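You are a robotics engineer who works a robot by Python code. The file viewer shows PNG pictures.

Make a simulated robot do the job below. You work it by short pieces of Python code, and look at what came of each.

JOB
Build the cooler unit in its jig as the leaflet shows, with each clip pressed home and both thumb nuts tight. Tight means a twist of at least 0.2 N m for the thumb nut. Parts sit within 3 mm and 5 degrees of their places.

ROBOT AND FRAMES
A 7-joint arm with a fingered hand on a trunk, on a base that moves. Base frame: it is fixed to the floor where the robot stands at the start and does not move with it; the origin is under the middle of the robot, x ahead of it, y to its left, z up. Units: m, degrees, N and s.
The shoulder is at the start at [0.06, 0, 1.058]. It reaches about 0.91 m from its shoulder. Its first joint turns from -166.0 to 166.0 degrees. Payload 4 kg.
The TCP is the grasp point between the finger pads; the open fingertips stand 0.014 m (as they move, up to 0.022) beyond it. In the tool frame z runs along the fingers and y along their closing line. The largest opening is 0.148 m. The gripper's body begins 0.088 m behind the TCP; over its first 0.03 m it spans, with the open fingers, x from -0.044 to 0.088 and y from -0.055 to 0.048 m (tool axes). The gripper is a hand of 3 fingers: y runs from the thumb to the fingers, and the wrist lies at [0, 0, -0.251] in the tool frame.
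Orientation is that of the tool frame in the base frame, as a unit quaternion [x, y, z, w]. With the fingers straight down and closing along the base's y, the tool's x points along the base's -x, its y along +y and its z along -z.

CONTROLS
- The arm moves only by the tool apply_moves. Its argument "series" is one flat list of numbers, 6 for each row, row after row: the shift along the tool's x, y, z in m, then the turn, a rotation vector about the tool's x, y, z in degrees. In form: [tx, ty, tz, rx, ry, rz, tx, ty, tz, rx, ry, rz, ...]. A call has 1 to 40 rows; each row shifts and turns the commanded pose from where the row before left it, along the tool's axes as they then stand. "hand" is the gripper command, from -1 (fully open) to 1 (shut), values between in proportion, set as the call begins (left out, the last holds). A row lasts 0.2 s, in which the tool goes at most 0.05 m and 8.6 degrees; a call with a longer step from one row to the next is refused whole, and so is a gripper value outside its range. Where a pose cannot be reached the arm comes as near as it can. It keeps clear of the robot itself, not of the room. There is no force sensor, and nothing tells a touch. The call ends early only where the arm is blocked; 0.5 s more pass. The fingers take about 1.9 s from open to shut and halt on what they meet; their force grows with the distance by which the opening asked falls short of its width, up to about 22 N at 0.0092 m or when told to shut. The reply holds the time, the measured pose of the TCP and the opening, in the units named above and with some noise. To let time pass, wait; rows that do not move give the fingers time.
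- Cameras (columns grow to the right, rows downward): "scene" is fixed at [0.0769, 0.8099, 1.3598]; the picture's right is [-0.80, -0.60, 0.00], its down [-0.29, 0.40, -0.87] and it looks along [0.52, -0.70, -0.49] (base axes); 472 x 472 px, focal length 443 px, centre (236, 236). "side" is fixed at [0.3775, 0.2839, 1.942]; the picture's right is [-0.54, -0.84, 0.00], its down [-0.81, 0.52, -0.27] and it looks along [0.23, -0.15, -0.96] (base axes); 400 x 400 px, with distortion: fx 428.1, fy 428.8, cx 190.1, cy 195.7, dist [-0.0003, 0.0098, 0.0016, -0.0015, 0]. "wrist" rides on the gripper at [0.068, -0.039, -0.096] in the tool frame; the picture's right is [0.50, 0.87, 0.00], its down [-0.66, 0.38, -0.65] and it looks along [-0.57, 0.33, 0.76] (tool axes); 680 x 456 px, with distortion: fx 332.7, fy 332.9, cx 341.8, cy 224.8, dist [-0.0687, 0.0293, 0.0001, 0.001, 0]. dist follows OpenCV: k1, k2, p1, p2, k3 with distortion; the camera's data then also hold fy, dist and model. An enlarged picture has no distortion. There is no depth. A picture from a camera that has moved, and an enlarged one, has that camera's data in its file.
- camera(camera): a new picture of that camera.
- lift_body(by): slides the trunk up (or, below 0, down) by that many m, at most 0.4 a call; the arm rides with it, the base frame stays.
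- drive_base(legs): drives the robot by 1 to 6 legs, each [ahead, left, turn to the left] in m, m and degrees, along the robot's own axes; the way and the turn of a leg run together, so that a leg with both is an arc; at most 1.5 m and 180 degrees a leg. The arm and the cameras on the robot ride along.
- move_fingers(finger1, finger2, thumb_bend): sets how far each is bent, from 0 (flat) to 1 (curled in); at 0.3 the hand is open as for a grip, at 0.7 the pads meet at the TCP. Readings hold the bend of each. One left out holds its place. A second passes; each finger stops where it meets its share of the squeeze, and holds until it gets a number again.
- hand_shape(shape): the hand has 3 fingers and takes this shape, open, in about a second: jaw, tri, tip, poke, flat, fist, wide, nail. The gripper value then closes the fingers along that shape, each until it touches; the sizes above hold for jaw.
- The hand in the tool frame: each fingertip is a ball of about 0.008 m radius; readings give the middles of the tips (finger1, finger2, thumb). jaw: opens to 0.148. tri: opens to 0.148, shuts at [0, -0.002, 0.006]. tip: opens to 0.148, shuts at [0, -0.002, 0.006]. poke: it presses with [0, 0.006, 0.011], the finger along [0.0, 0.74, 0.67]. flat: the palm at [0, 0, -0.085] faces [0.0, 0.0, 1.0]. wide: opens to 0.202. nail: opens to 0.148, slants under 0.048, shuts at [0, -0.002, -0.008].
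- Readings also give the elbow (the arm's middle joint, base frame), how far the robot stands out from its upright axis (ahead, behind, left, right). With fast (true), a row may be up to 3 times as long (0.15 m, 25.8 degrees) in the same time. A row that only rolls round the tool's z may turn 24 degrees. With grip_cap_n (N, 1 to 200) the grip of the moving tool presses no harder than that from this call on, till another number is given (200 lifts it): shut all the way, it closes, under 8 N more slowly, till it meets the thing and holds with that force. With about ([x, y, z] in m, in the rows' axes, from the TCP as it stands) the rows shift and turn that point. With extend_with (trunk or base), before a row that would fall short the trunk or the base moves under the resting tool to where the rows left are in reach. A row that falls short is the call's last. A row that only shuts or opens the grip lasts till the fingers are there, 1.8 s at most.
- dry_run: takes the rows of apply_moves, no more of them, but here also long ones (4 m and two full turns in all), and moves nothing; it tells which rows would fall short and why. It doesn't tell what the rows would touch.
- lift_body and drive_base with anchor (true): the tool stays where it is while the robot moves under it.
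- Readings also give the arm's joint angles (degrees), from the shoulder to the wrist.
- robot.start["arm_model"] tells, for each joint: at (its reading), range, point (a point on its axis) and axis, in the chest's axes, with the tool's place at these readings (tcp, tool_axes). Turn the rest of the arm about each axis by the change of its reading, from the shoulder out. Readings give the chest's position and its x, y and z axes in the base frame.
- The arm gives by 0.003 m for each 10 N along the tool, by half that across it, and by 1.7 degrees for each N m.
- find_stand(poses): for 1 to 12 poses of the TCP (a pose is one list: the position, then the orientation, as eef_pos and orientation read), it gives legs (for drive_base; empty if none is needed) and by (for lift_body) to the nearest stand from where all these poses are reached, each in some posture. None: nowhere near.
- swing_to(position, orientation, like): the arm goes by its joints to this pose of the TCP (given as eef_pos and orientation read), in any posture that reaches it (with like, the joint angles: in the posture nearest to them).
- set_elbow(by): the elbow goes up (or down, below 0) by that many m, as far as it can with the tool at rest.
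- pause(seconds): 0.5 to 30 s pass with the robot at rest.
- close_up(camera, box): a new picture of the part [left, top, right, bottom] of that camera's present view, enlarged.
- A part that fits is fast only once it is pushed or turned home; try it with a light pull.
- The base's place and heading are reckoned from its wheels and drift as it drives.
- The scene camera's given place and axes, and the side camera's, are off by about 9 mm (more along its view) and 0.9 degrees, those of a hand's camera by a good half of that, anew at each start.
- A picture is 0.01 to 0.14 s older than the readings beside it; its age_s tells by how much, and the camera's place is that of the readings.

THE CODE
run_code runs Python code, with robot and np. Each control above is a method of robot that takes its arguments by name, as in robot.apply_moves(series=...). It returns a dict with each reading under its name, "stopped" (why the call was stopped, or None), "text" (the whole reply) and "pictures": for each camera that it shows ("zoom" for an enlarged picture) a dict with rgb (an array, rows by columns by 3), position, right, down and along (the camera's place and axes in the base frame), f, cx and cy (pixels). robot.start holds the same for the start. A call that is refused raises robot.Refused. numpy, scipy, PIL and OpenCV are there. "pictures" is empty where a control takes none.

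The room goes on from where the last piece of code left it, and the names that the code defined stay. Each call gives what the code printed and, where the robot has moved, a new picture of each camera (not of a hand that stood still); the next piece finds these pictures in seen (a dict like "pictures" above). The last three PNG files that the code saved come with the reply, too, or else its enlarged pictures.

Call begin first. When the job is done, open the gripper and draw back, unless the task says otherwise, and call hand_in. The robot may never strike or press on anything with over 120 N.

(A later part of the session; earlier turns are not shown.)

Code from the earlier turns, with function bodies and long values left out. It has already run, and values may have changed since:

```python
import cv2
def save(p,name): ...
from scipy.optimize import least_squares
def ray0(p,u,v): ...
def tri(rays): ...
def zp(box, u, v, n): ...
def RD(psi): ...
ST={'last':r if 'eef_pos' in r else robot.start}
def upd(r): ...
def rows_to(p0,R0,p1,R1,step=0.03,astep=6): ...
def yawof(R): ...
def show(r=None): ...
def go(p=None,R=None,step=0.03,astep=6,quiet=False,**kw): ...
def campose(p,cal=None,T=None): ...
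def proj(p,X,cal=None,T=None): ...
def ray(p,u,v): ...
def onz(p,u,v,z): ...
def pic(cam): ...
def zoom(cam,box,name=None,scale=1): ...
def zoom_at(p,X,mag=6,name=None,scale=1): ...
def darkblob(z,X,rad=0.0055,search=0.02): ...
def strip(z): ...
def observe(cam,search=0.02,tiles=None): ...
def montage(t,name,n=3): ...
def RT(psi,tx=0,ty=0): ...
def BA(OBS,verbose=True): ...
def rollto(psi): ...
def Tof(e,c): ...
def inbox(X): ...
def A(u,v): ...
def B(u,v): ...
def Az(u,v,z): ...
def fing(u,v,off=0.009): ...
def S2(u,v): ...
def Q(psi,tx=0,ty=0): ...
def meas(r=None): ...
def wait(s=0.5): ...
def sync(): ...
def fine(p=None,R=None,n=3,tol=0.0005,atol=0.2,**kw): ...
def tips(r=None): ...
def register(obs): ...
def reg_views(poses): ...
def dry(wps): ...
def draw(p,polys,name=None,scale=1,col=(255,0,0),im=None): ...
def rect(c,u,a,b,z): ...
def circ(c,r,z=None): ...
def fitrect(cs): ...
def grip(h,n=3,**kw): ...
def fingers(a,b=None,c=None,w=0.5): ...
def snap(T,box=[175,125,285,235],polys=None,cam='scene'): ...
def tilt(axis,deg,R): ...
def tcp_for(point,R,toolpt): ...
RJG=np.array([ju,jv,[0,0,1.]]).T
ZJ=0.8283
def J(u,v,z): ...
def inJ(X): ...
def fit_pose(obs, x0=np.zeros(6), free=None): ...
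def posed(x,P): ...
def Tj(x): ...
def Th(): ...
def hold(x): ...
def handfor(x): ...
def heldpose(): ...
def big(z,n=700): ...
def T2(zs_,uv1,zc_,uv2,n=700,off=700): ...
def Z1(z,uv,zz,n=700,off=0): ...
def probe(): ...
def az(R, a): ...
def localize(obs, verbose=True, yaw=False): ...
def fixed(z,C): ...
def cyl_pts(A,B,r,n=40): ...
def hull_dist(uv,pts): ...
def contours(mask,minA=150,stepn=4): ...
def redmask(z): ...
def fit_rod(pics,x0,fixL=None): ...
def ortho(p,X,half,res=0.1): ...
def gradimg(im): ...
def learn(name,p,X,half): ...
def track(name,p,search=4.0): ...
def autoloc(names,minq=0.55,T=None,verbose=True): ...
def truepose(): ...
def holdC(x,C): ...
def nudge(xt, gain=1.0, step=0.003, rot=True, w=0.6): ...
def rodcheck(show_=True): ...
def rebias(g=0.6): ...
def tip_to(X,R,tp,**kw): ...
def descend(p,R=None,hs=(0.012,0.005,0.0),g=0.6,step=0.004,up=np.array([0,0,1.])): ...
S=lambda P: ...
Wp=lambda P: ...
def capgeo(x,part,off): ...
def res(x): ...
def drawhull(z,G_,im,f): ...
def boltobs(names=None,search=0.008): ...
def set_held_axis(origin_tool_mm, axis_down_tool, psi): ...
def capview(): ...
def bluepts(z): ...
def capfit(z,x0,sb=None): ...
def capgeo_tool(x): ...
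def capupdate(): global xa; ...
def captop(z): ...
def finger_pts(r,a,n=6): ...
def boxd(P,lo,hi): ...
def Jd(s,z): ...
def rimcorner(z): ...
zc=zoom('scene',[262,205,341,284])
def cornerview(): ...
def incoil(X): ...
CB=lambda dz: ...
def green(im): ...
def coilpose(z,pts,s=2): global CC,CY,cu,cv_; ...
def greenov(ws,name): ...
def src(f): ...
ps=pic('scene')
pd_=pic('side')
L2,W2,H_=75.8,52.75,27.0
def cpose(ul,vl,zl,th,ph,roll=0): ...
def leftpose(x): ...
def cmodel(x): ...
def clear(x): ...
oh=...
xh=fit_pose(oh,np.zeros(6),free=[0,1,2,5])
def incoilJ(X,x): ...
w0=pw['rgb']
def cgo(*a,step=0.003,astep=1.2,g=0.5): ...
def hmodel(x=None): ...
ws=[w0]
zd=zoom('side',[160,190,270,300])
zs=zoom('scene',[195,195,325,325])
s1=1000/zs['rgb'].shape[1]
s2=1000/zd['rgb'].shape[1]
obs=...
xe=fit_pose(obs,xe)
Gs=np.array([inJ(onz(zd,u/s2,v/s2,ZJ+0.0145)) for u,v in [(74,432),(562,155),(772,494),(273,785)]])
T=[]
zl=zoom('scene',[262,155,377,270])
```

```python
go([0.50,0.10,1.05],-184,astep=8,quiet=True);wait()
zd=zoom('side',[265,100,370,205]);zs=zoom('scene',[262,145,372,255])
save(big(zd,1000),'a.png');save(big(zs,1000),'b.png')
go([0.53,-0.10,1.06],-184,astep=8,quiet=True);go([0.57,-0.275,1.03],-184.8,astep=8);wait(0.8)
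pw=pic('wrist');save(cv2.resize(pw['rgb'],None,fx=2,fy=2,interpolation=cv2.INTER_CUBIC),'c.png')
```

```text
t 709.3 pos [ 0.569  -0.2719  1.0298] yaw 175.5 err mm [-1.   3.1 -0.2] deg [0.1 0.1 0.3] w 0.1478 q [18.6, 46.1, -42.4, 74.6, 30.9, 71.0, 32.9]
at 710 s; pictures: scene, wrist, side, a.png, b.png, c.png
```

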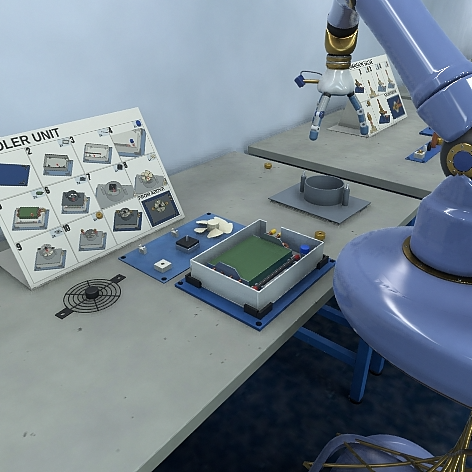

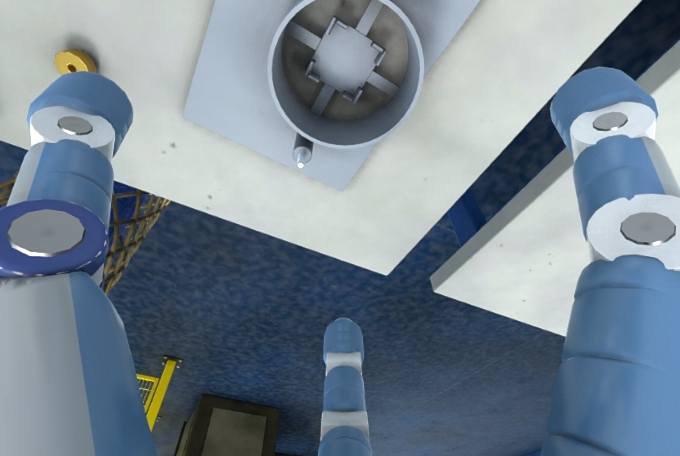

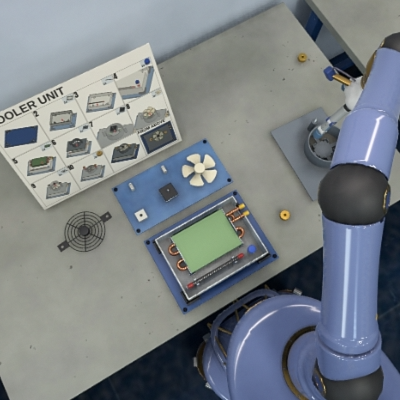

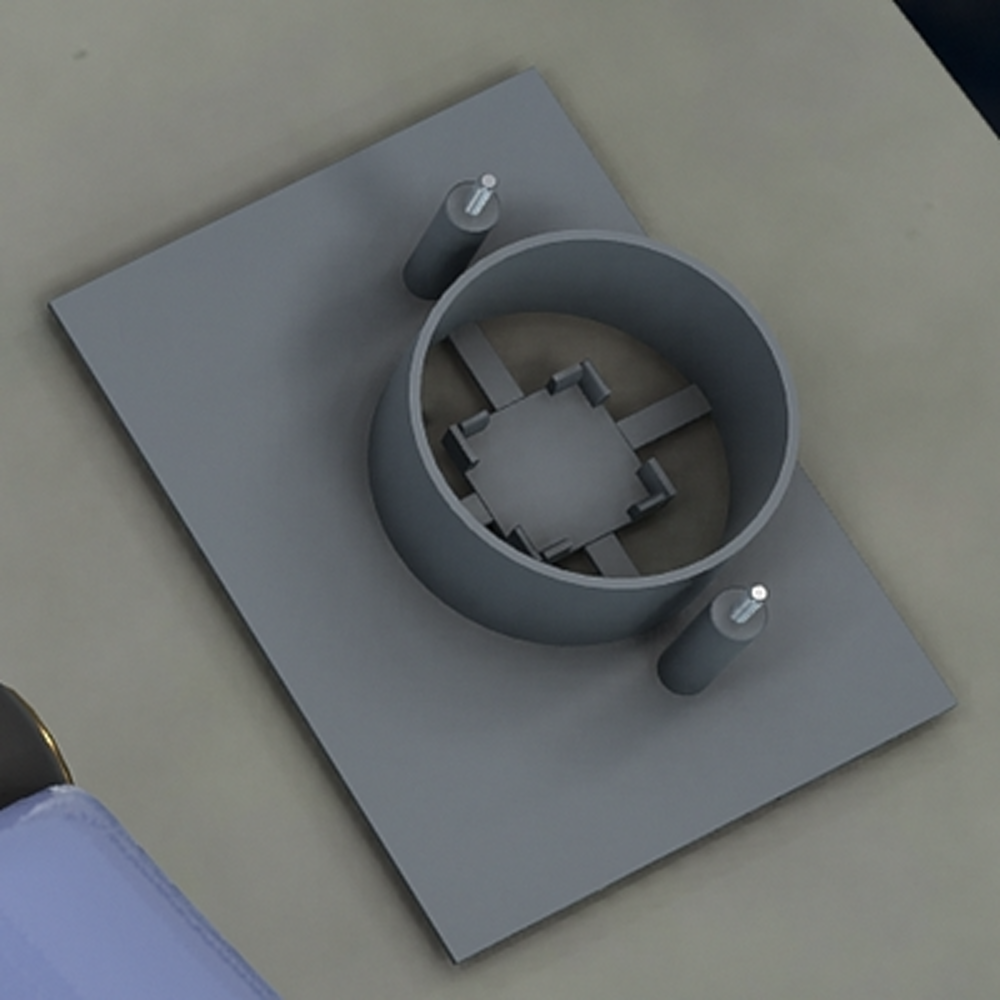

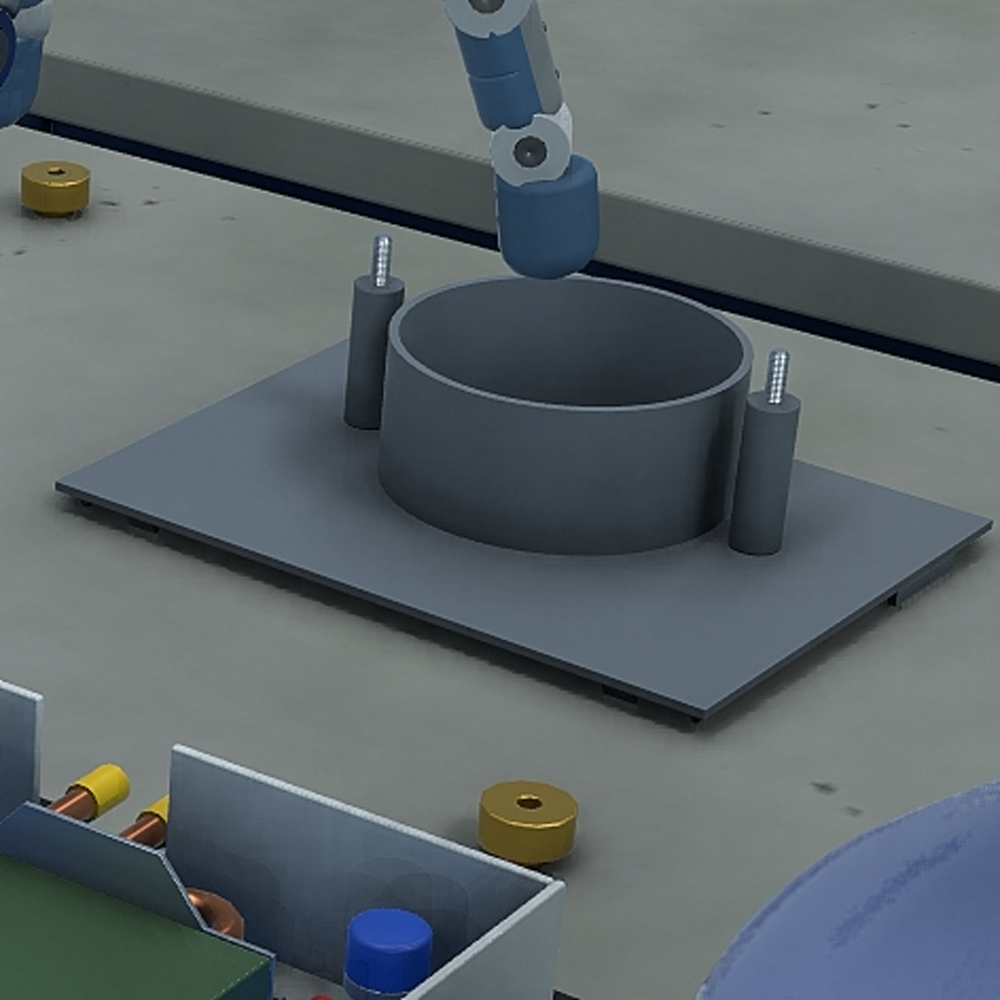

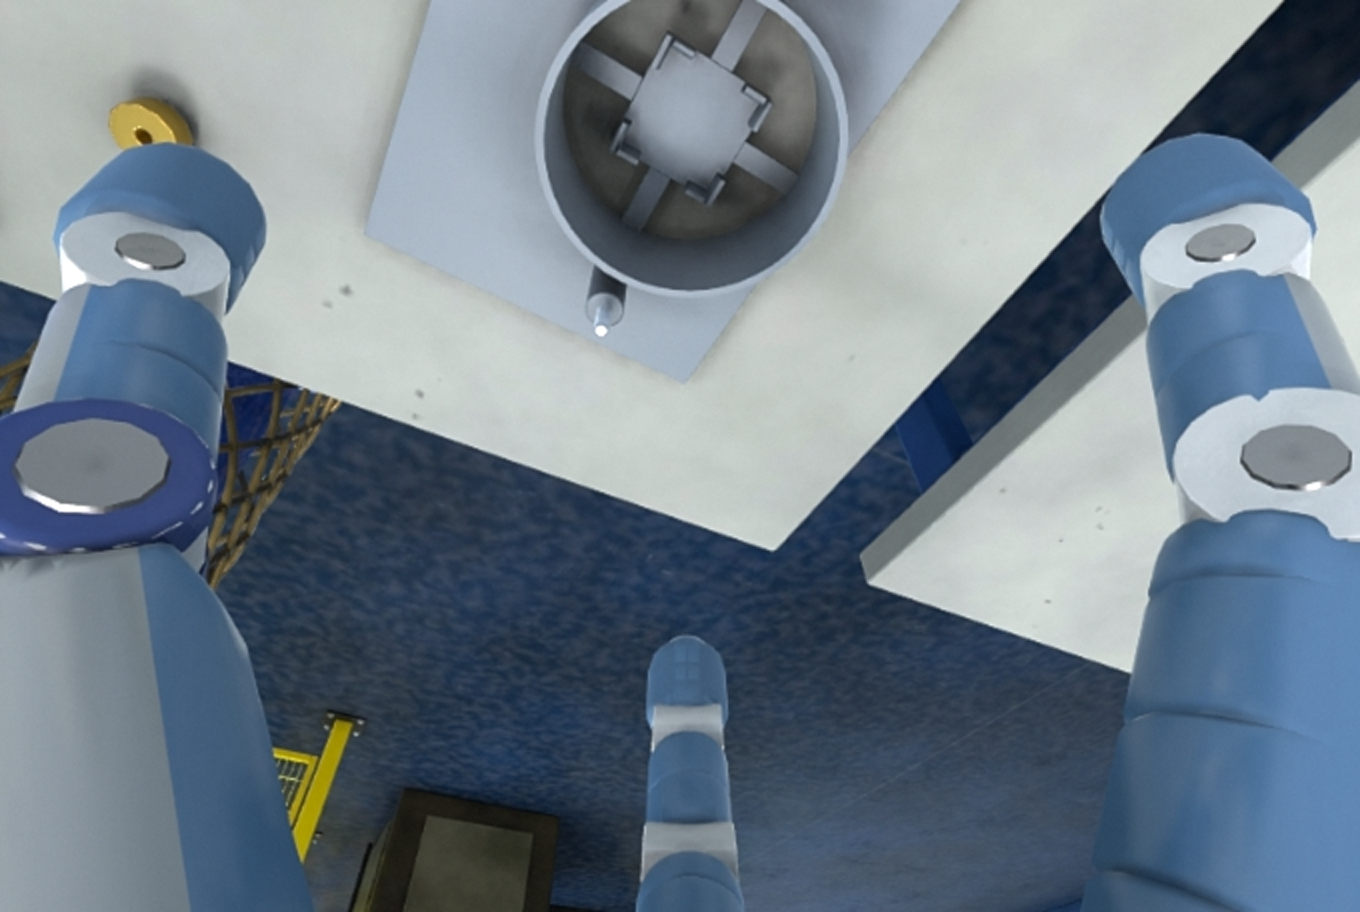

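```python
s1=1000/zs['rgb'].shape[1];s2=1000/zd['rgb'].shape[1]
def TT(*os):
    X,e=tri([ray(z,uv[0]/s,uv[1]/s) for z,s,uv in os]);return X,e
Pl={'mm':TT((zd,s2,(51,303)),(zs,s1,(55,484))),'pm':TT((zd,s2,(457,960)),(zs,s1,(706,711)),(pw,2,(366,234))),'pp':TT((zd,s2,(957,702)),(zs,s1,(993,522)),(pw,2,(685,382))),
'sL':TT((zd,s2,(488,180)),(zs,s1,(382,238))),'sR':TT((zd,s2,(760,592)),(zs,s1,(779,352)),(pw,2,(601,330))),'pL':TT((zd,s2,(473,208)),(zs,s1,(379,285))),'pR':TT((zd,s2,(740,615)),(zs,s1,(774,402)),(pw,2,(604,309)))}
for k,v in Pl.items(): print(k,v)
zt=np.mean([Pl[k][0][2] for k in ('mm','pm','pp')])
cs=[onz(zd,u/s2,v/s2,zt) for u,v in [(51,303),(457,960),(957,702),(531,66)]]
LC,lu,lv,_=fitrect(cs);print(LC,lu,np.degrees(np.arctan2(lu[1],lu[0])))
inl=lambda X:np.round(np.array([(X-LC)@lu,(X-LC)@lv,X[2]-LC[2]])*1000,1)
for k,v in Pl.items(): print(k,inl(v[0]))
# duct rim
rim=[(zd,s2,uv) for uv in [(409,400),(585,230),(801,425),(620,588),(460,272),(745,540)]]+[(zs,s1,uv) for uv in [(388,332),(754,353),(585,411)]]+[(pw,2,uv) for uv in [(535,140),(849,135),(692,297)]]
def rr(x): return [np.hypot(*(onz(z,uv[0]/s,uv[1]/s,x[2])[:2]-x[:2]))*1000-x[3] for z,s,uv in rim]
s=least_squares(rr,[0.574,-0.278,0.875,56],x_scale=[1e-3,1e-3,1e-3,1]);print(s.x,np.round(s.fun,1),inl(s.x[:3]))
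DC=s.x[:3].copy();DR=s.x[3]
```

```text
mm (array([ 0.6972, -0.1836,  0.8283]), [0.43, 0.43])
pm (array([ 0.4683, -0.1639,  0.8288]), [0.67, 0.1, 0.73])
pp (array([ 0.4535, -0.3328,  0.8285]), [0.46, 0.23, 0.29])
sL (array([ 0.6438, -0.2843,  0.8913]), [0.04, 0.04])
sR (array([ 0.5037, -0.2718,  0.892 ]), [0.02, 0.53, 0.53])
pL (array([ 0.6429, -0.2835,  0.876 ]), [0.17, 0.17])
pR (array([ 0.5033, -0.2716,  0.8759]), [0.29, 0.23, 0.25])
size 0.22943179080633225 0.16924283435051174
[ 0.5756 -0.2579  0.8285] [-0.9963  0.0861  0.    ] 175.05964920391153
mm [-114.7  -84.6   -0.2]
pm [115.  -84.5   0.3]
pp [115.2  85.1  -0.1]
sL [-70.2  20.4  62.8]
sR [70.5 20.  63.5]
pL [-69.3  19.7  47.5]
pR [70.8 19.9 47.4]
[ 0.5737 -0.2779  0.8763 55.1356] [ 0.1 -0.8  0.2  0.2  0.6 -0.8 -0.1  0.1  0.  -0.1  0.3  0.5] [ 0.1 20.1 47.8]
at 710 s; pictures: none, as the robot has not moved
```

```python
def lmodel(x):
    t=np.linspace(0,2*np.pi,49)
    return [posed(x,[(-115,-84.6,0),(115,-84.6,0),(115,84.6,0),(-115,84.6,0),(-115,-84.6,0)]),posed(x,np.c_[55.2*np.cos(t),20+55.2*np.sin(t),np.full(49,47.6)]),posed(x,[(-70,20,47.5),(-70,20,63.3)]),posed(x,[(70,20,47.5),(70,20,63.3)])]
xl=np.r_[inJ(LC),0,0,175.06+92.24-360];print(xl)
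PSI=-184.94
pg=np.r_[DC[:2],DC[2]-0.014]
go(pg+[0,0,0.07],PSI,quiet=True,hand=-0.9)
descend(pg,RD(PSI),hs=(0.04,0.015,0.0),g=0.7,step=0.008)
T=[];bx=[255,125,385,255]
snap(T,bx,lmodel(xl))
grip(1,3,grip_cap_n=6);grip(1,3,grip_cap_n=200);snap(T,bx,lmodel(xl));hold(xl)
go(ST['p']+[0,0,0.012],step=0.003);wait();snap(T,bx,lmodel(heldpose()));print((np.array(ST['last']['fingertips'])*1000).round(1).tolist())
montage(T,'a.png',3)
pw=pic('wrist');draw(pw,lmodel(heldpose()),'b.png',scale=1.5)
```

```text
[395.7  84.9   0.2   0.    0.  -92.7]
t 716.0 pos [ 0.5743 -0.2774  0.8638] yaw 175.0 err mm [0.6 0.5 1.5] deg [ 0.   0.  -0.1] w 0.1398 q [21.8, 60.6, -35.6, 77.9, 39.0, 53.8, 28.8]
w 0.1052 tips [[52.0, 29.0, 5.5], [-52.8, 29.9, 6.4], [-0.6, -63.2, 6.6]]
w 0.1022 tips [[50.1, 28.7, 6.1], [-51.7, 30.1, 6.2], [-0.5, -61.3, 5.8]]
t 721.9 pos [ 0.5743 -0.2773  0.8748] yaw 175.1 err mm [0.6 0.6 0.5] deg [-0.1  0.   0. ] w 0.1021 q [21.4, 59.4, -36.1, 78.3, 38.4, 54.7, 29.1]
[[49.1, 29.3, 5.9], [-51.7, 30.1, 6.2], [-0.5, -61.3, 5.8]]
at 722 s; pictures: scene, wrist, side, a.png, b.png
```

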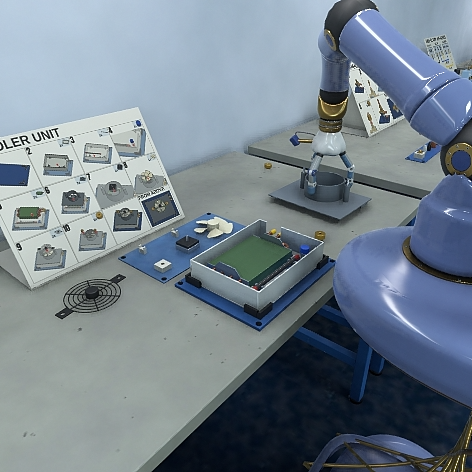

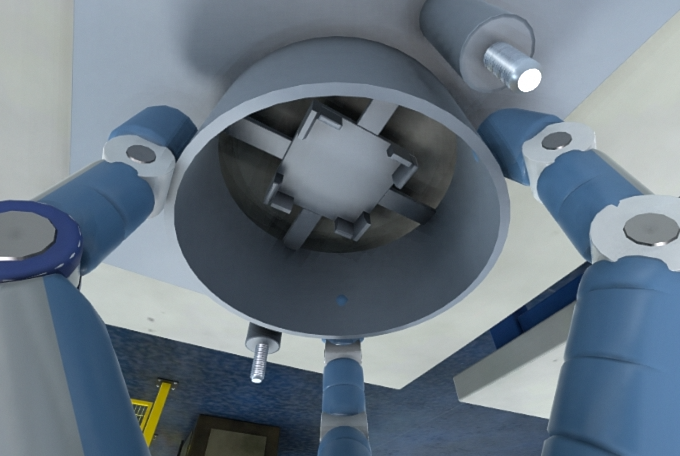

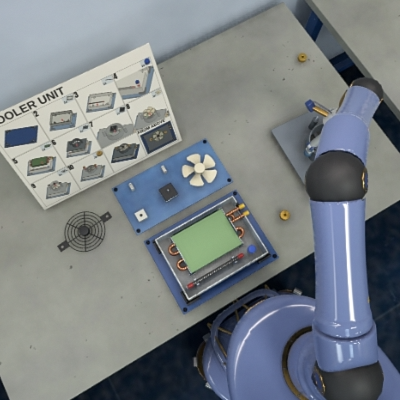

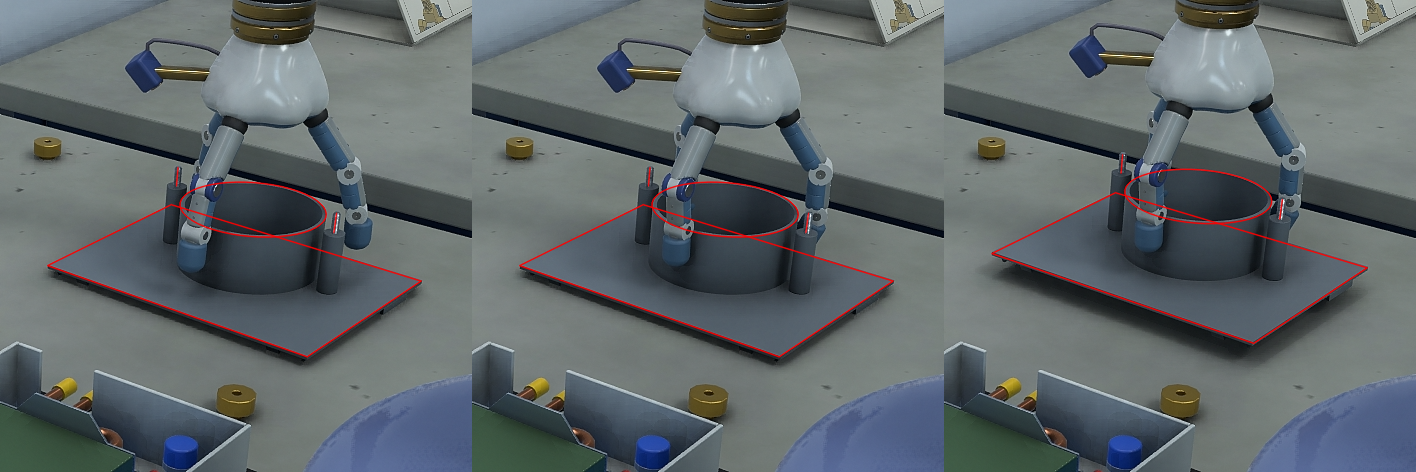

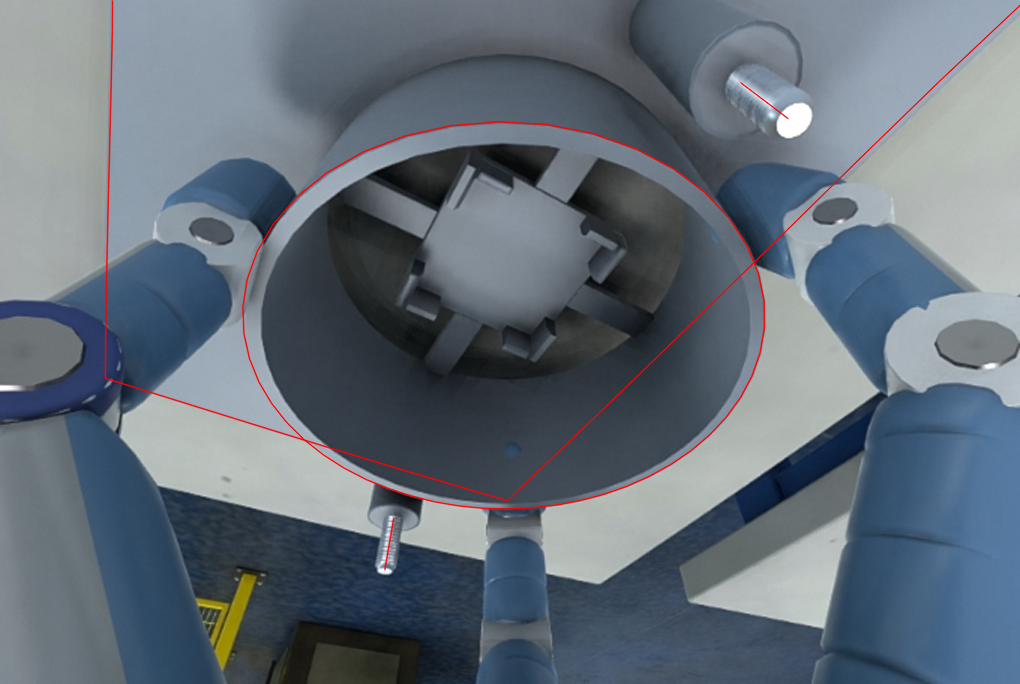

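```python
w0=pw['rgb']
xt=np.array([xh[0],xh[1],51.6+2.5,0,0,xh[5]])
pa,Ra=handfor(xt+[0,0,45,0,0,0]);print(pa,yawof(Ra))
go([ST['p'][0],ST['p'][1],pa[2]],step=0.015,quiet=True)
go([0.58,-0.12,pa[2]],Ra,step=0.02,astep=6,quiet=True)
go(pa,Ra,step=0.02,quiet=True);wait()
rebias(0.7);go(*handfor(xt+[0,0,18,0,0,0]),step=0.008);wait();print(heldpose())
zs=zoom('scene',[185,180,335,330]);save(big(zs,1100),'a.png');draw(zs,lmodel(heldpose()),'d.png',scale=2)
zd=zoom('side',[145,170,290,315]);save(big(zd,1100),'b.png')
pw=pic('wrist');draw(pw,lmodel(heldpose()),'c.png',scale=2)
import os;os.remove('d.png')
```

```text
[0.5269 0.1414 0.9625] -92.71361176932928
t 732.5 pos [0.5257 0.1417 0.9355] yaw -92.6 err mm [-1.2  0.2 -0. ] deg [-0.5 -0.2  0.1] w 0.1021 q [-22.1, 23.4, -17.7, 125.3, 12.1, 32.9, -1.5]
[-1.3   0.1  72.3   0.25 -0.4  -0.13]
at 733 s; pictures: scene, wrist, side, a.png, b.png, c.png
```

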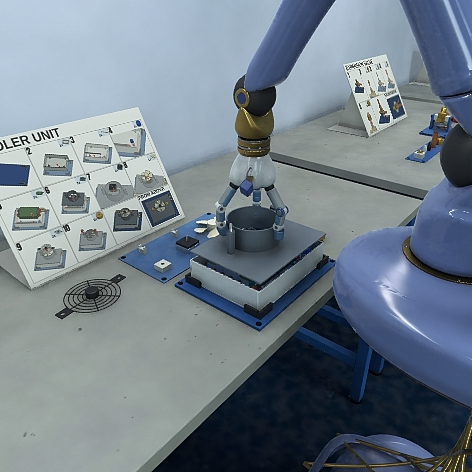

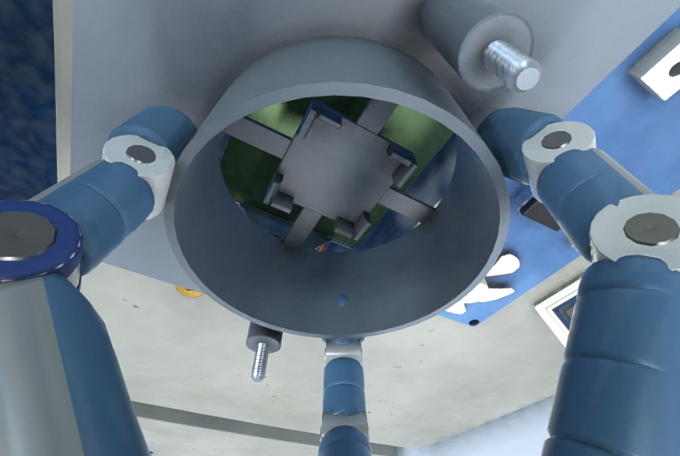

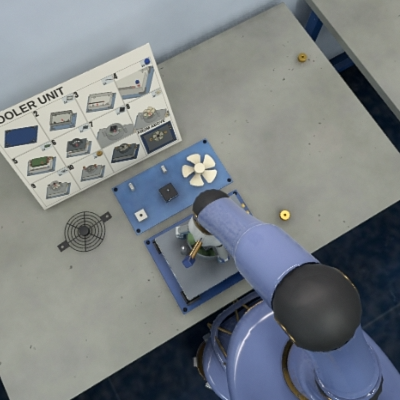

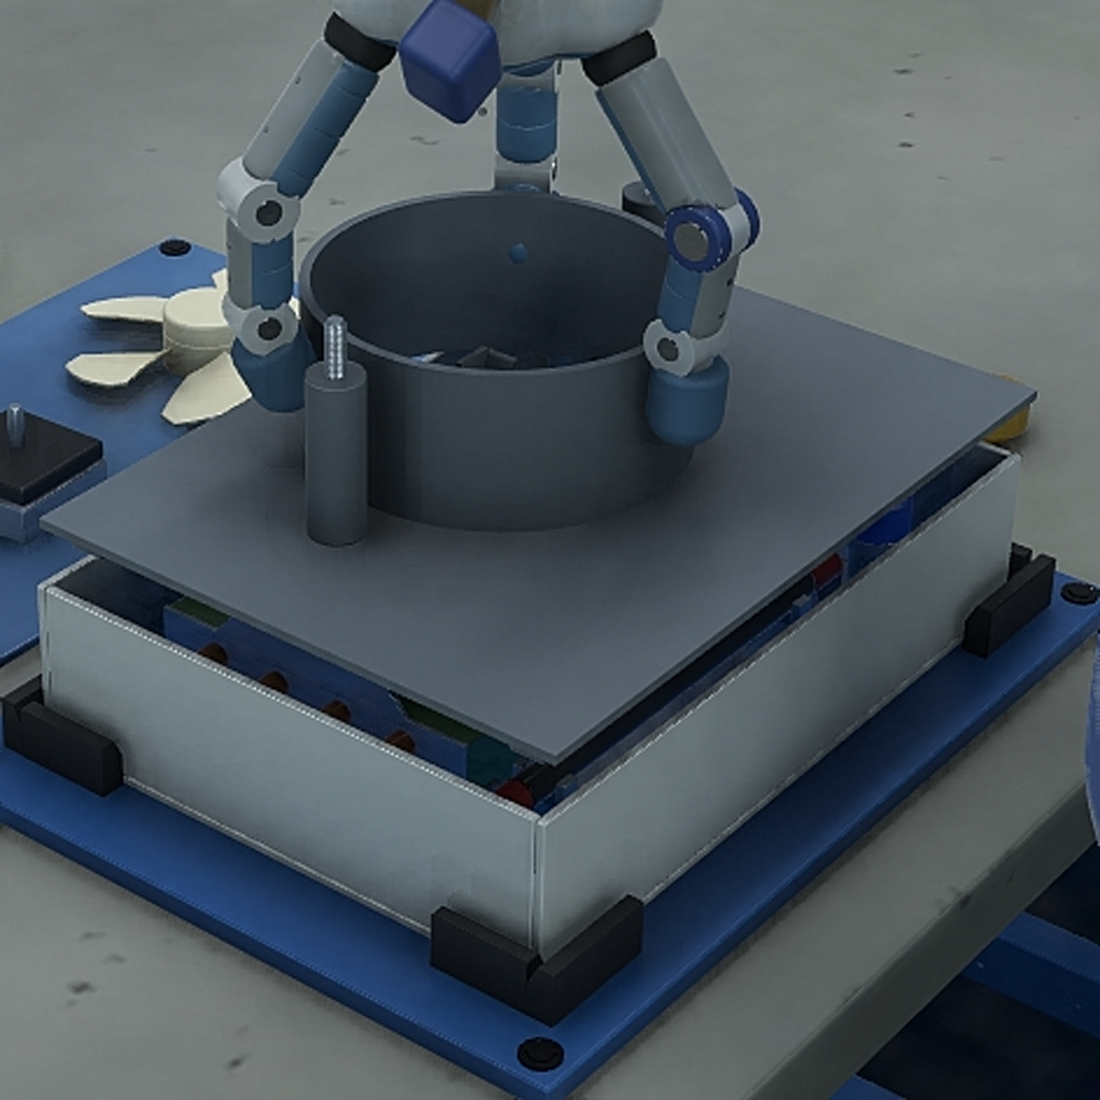

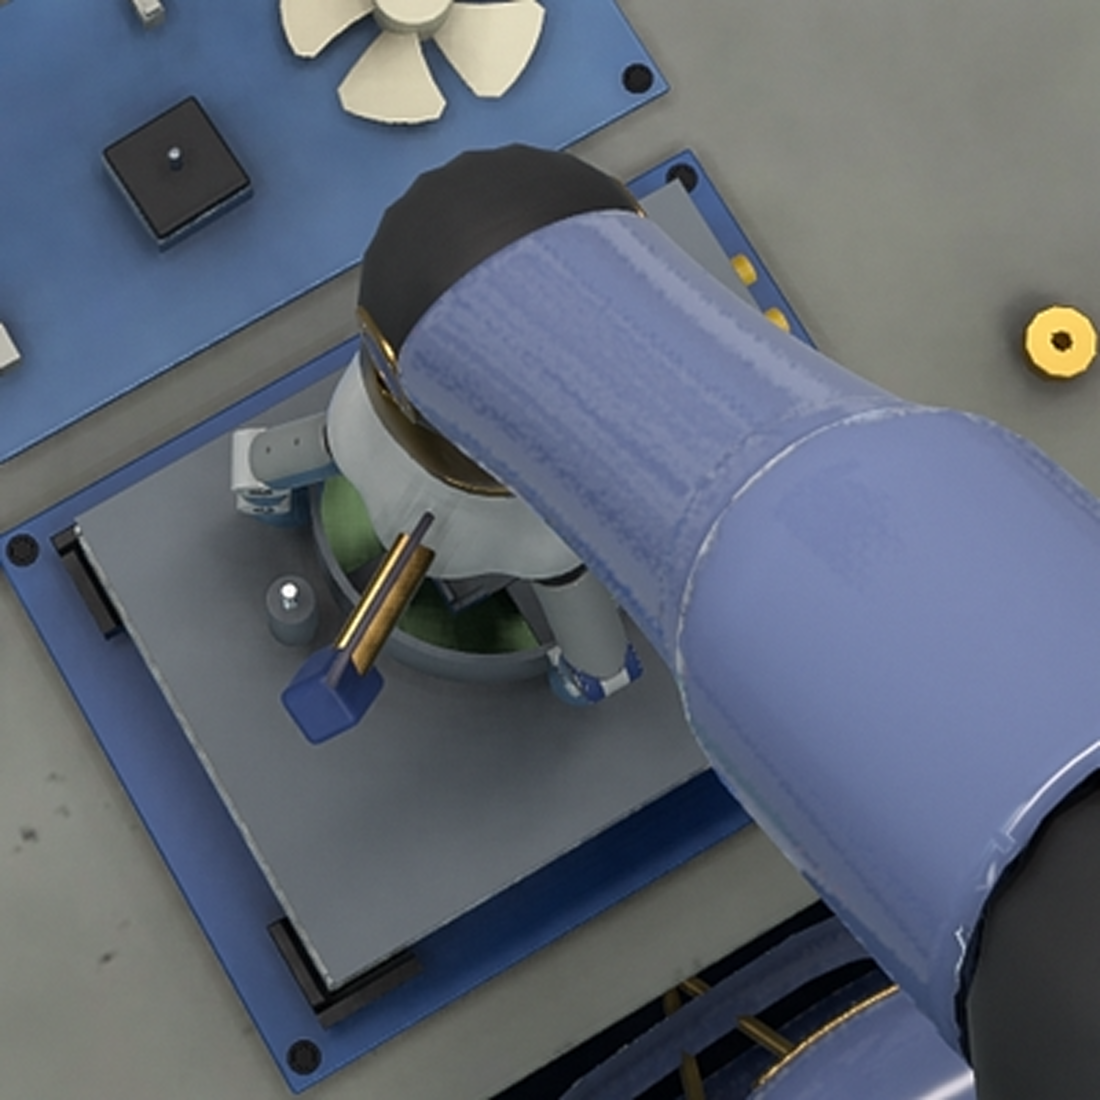

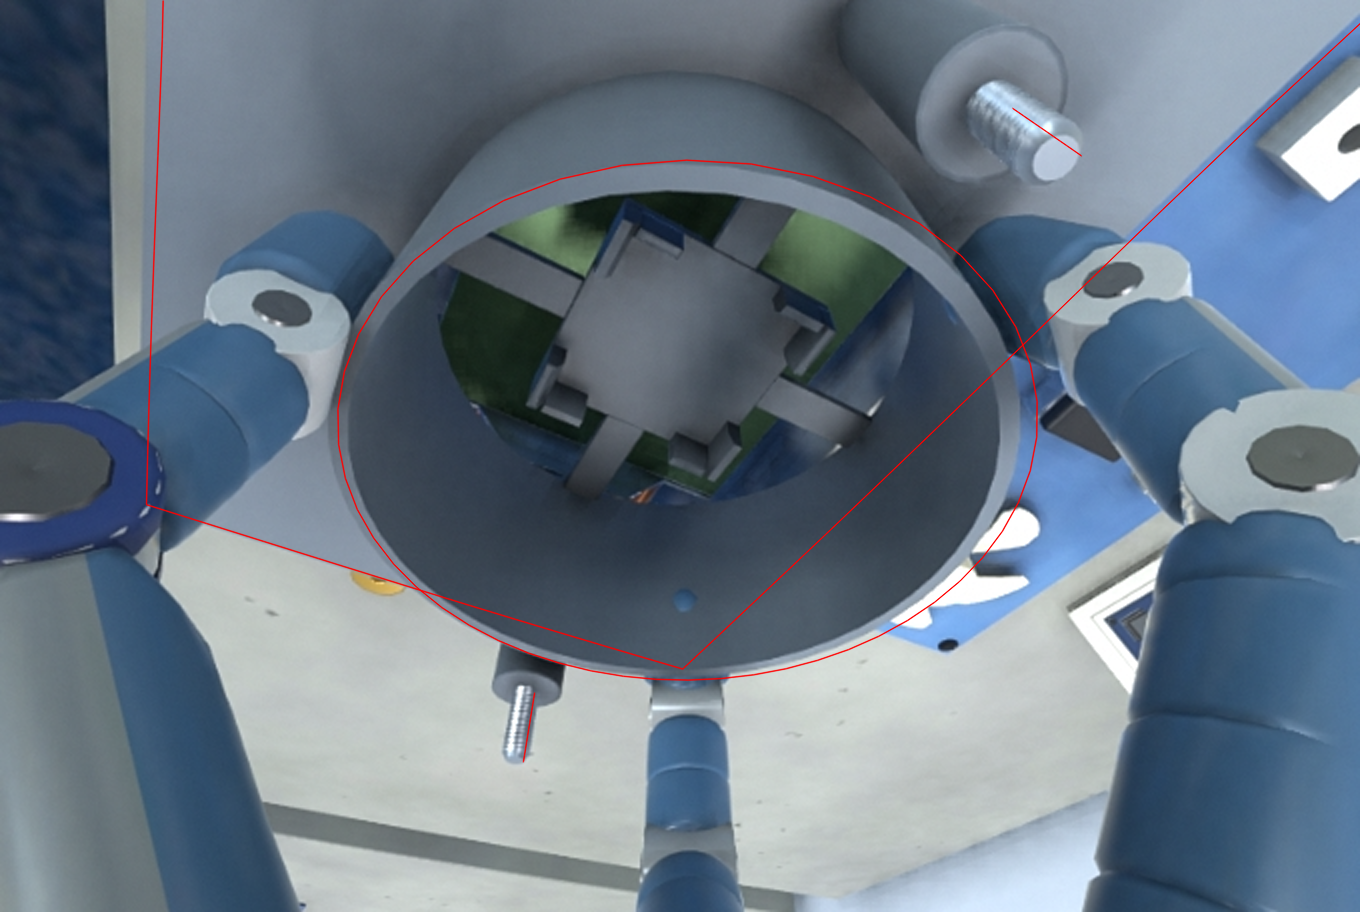

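```python
s1=1100/zs['rgb'].shape[1];s2=1100/zd['rgb'].shape[1]
ol=[(zs,s1,(-115,84.6,0),(40,520)),(zs,s1,(-115,-84.6,0),(557,755)),(zs,s1,(115,-84.6,0),(1037,392)),(zs,s1,(-70,20,63.3),(336,319)),(zs,s1,(-70,20,47.5),(336,374)),
(zd,s2,(-115,84.6,0),(76,522)),(zd,s2,(-115,-84.6,0),(333,987)),(zd,s2,(115,84.6,0),(682,180)),(zd,s2,(-70,20,63.3),(289,591))]
x1=fit_pose(ol,heldpose());print(heldpose())
oh2=oh+[(zs,s1,(-115,84.5,51.6),(37,586)),(zs,s1,(-115,-84.5,51.6),(538,823)),(zs,s1,(115,-84.5,51.6),(1022,456))]
xh=fit_pose(oh2,np.zeros(6),free=[0,1,2,5])
```

```text
pose [ 0.01 -1.71 73.06  0.01 -0.2  -0.18] res [ 0.6  0.  -0.3  0.1  0.5 -0.3  0.2  0.1  0.3 -0.  -0.5 -0.5  0.2 -0.5 -0.8  0.5  0.1  0.2]
[-1.3   0.1  72.3   0.25 -0.4  -0.13]
pose [-1.07  1.09  0.35  0.    0.   -0.28] res [ 0.4  0.2 -0.5 -0.2  0.3 -0.  -0.1  0.1  0.3  0.3 -0.4 -0.5  0.4  0.3 -0.4 -0.2]
at 733 s; pictures: none, as the robot has not moved
```

```python
hold(x1)
go(ST['p']+RJG@np.array([-0.0011,0.0028,-0.0095]),step=0.003,quiet=True);wait();print(heldpose())
def cornerz(name='a.png'):
    global zc
    zc=[zoom_at(ps,J(u,v,56),mag=12) for u,v in ((-116,85),(-116,-84),(114,-84))]+[zoom_at(pd_,J(u,v,56),mag=12) for u,v in ((-116,85),(-116,-84),(114,85))]
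    montage([big(z,500) for z in zc],name,3)
cornerz()
```

```text
[-0.7   1.6  64.3   0.01 -0.2  -0.18]
at 735 s; pictures: scene, wrist, side, a.png
```

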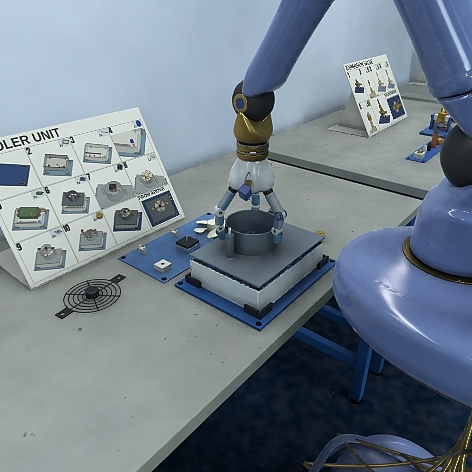

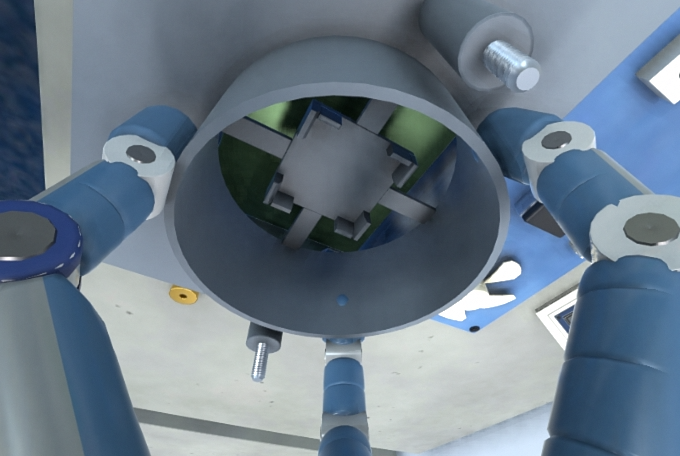

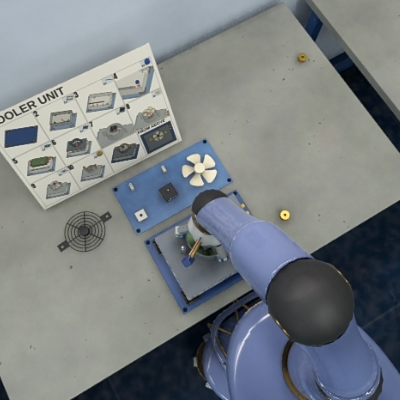

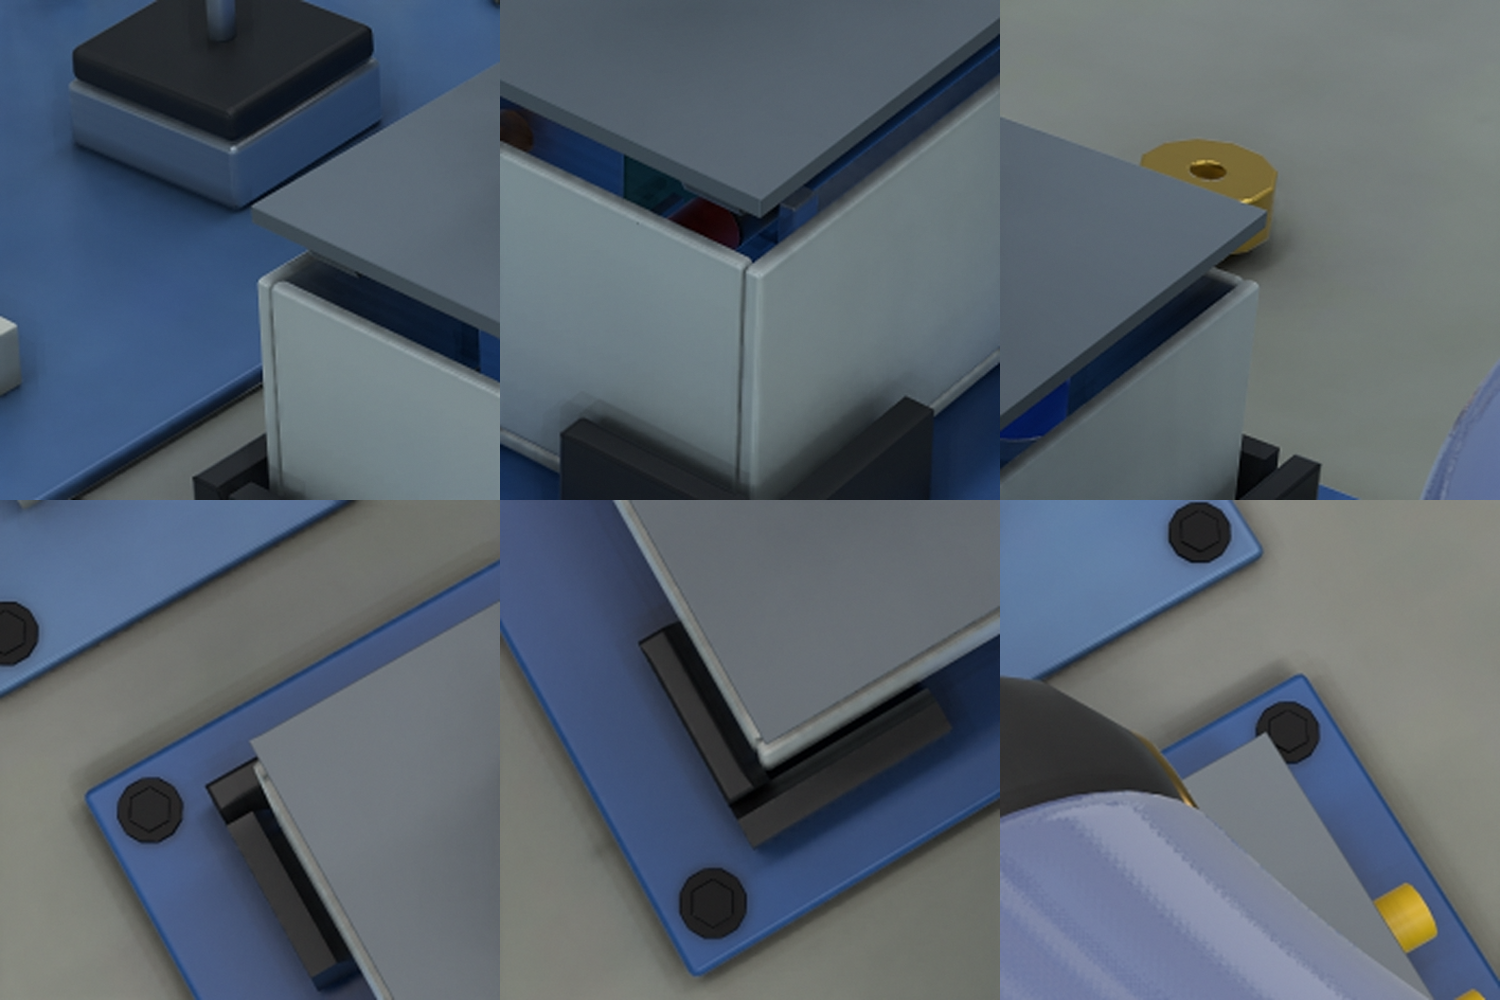

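```python
sc=lambda z:500/z['rgb'].shape[1]
def O(i,m,uv): return (zc[i],sc(zc[i]),m,(uv[0]-500*(i%3),uv[1]-500*(i//3)))
ol=[O(0,(-115,84.6,0),(253,206)),O(1,(-115,-84.6,0),(761,202)),O(2,(115,-84.6,0),(1267,212)),O(3,(-115,84.6,0),(251,741)),O(4,(-115,-84.6,0),(767,742)),O(5,(115,84.6,0),(1266,732))]
x1=fit_pose(ol,heldpose())
oh3=[O(0,(-115,84.6,51.6),(257,281)),O(1,(-115,-84.6,51.6),(757,273)),O(2,(115,-84.6,51.6),(1260,284)),O(3,(-115,84.6,51.6),(252,765)),O(4,(-115,-84.6,51.6),(766,770))]
x2=fit_pose(oh3,xh,free=[0,1,2,5])
```

```text
pose [ 0.53  1.9  64.11  0.44 -0.3  -0.01] res [ 0.2 -0.  -0.  -0.  -0.3 -0.  -0.1  0.3 -0.1 -0.1  0.2 -0. ]
pose [-1.47  0.01  0.84  0.    0.   -0.06] res [ 0.1 -0.1  0.4  0.4  0.5 -0.3 -0.1  1.  -0.8 -1.4]
at 735 s; pictures: none, as the robot has not moved
```

```python
hold(x1)
go(ST['p']+RJG@np.array([-0.0016,-0.0010,-0.004]),step=0.002,quiet=True);wait();print(heldpose());cornerz('a.png')
go(ST['p']+[0,0,-0.004],step=0.002,quiet=True);wait();print(heldpose());cornerz('b.png')
print((np.array(ST['last']['fingertips'])*1000).round(1).tolist())
```

```text
[-1.    2.8  59.9   0.44 -0.3  -0.01]
[-0.6   0.7  55.4   0.35 -0.05 -0.01]
[[48.4, 28.2, 6.4], [-51.7, 30.1, 6.2], [-0.5, -61.3, 5.8]]
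at 737 s; pictures: scene, wrist, side, a.png, b.png
```

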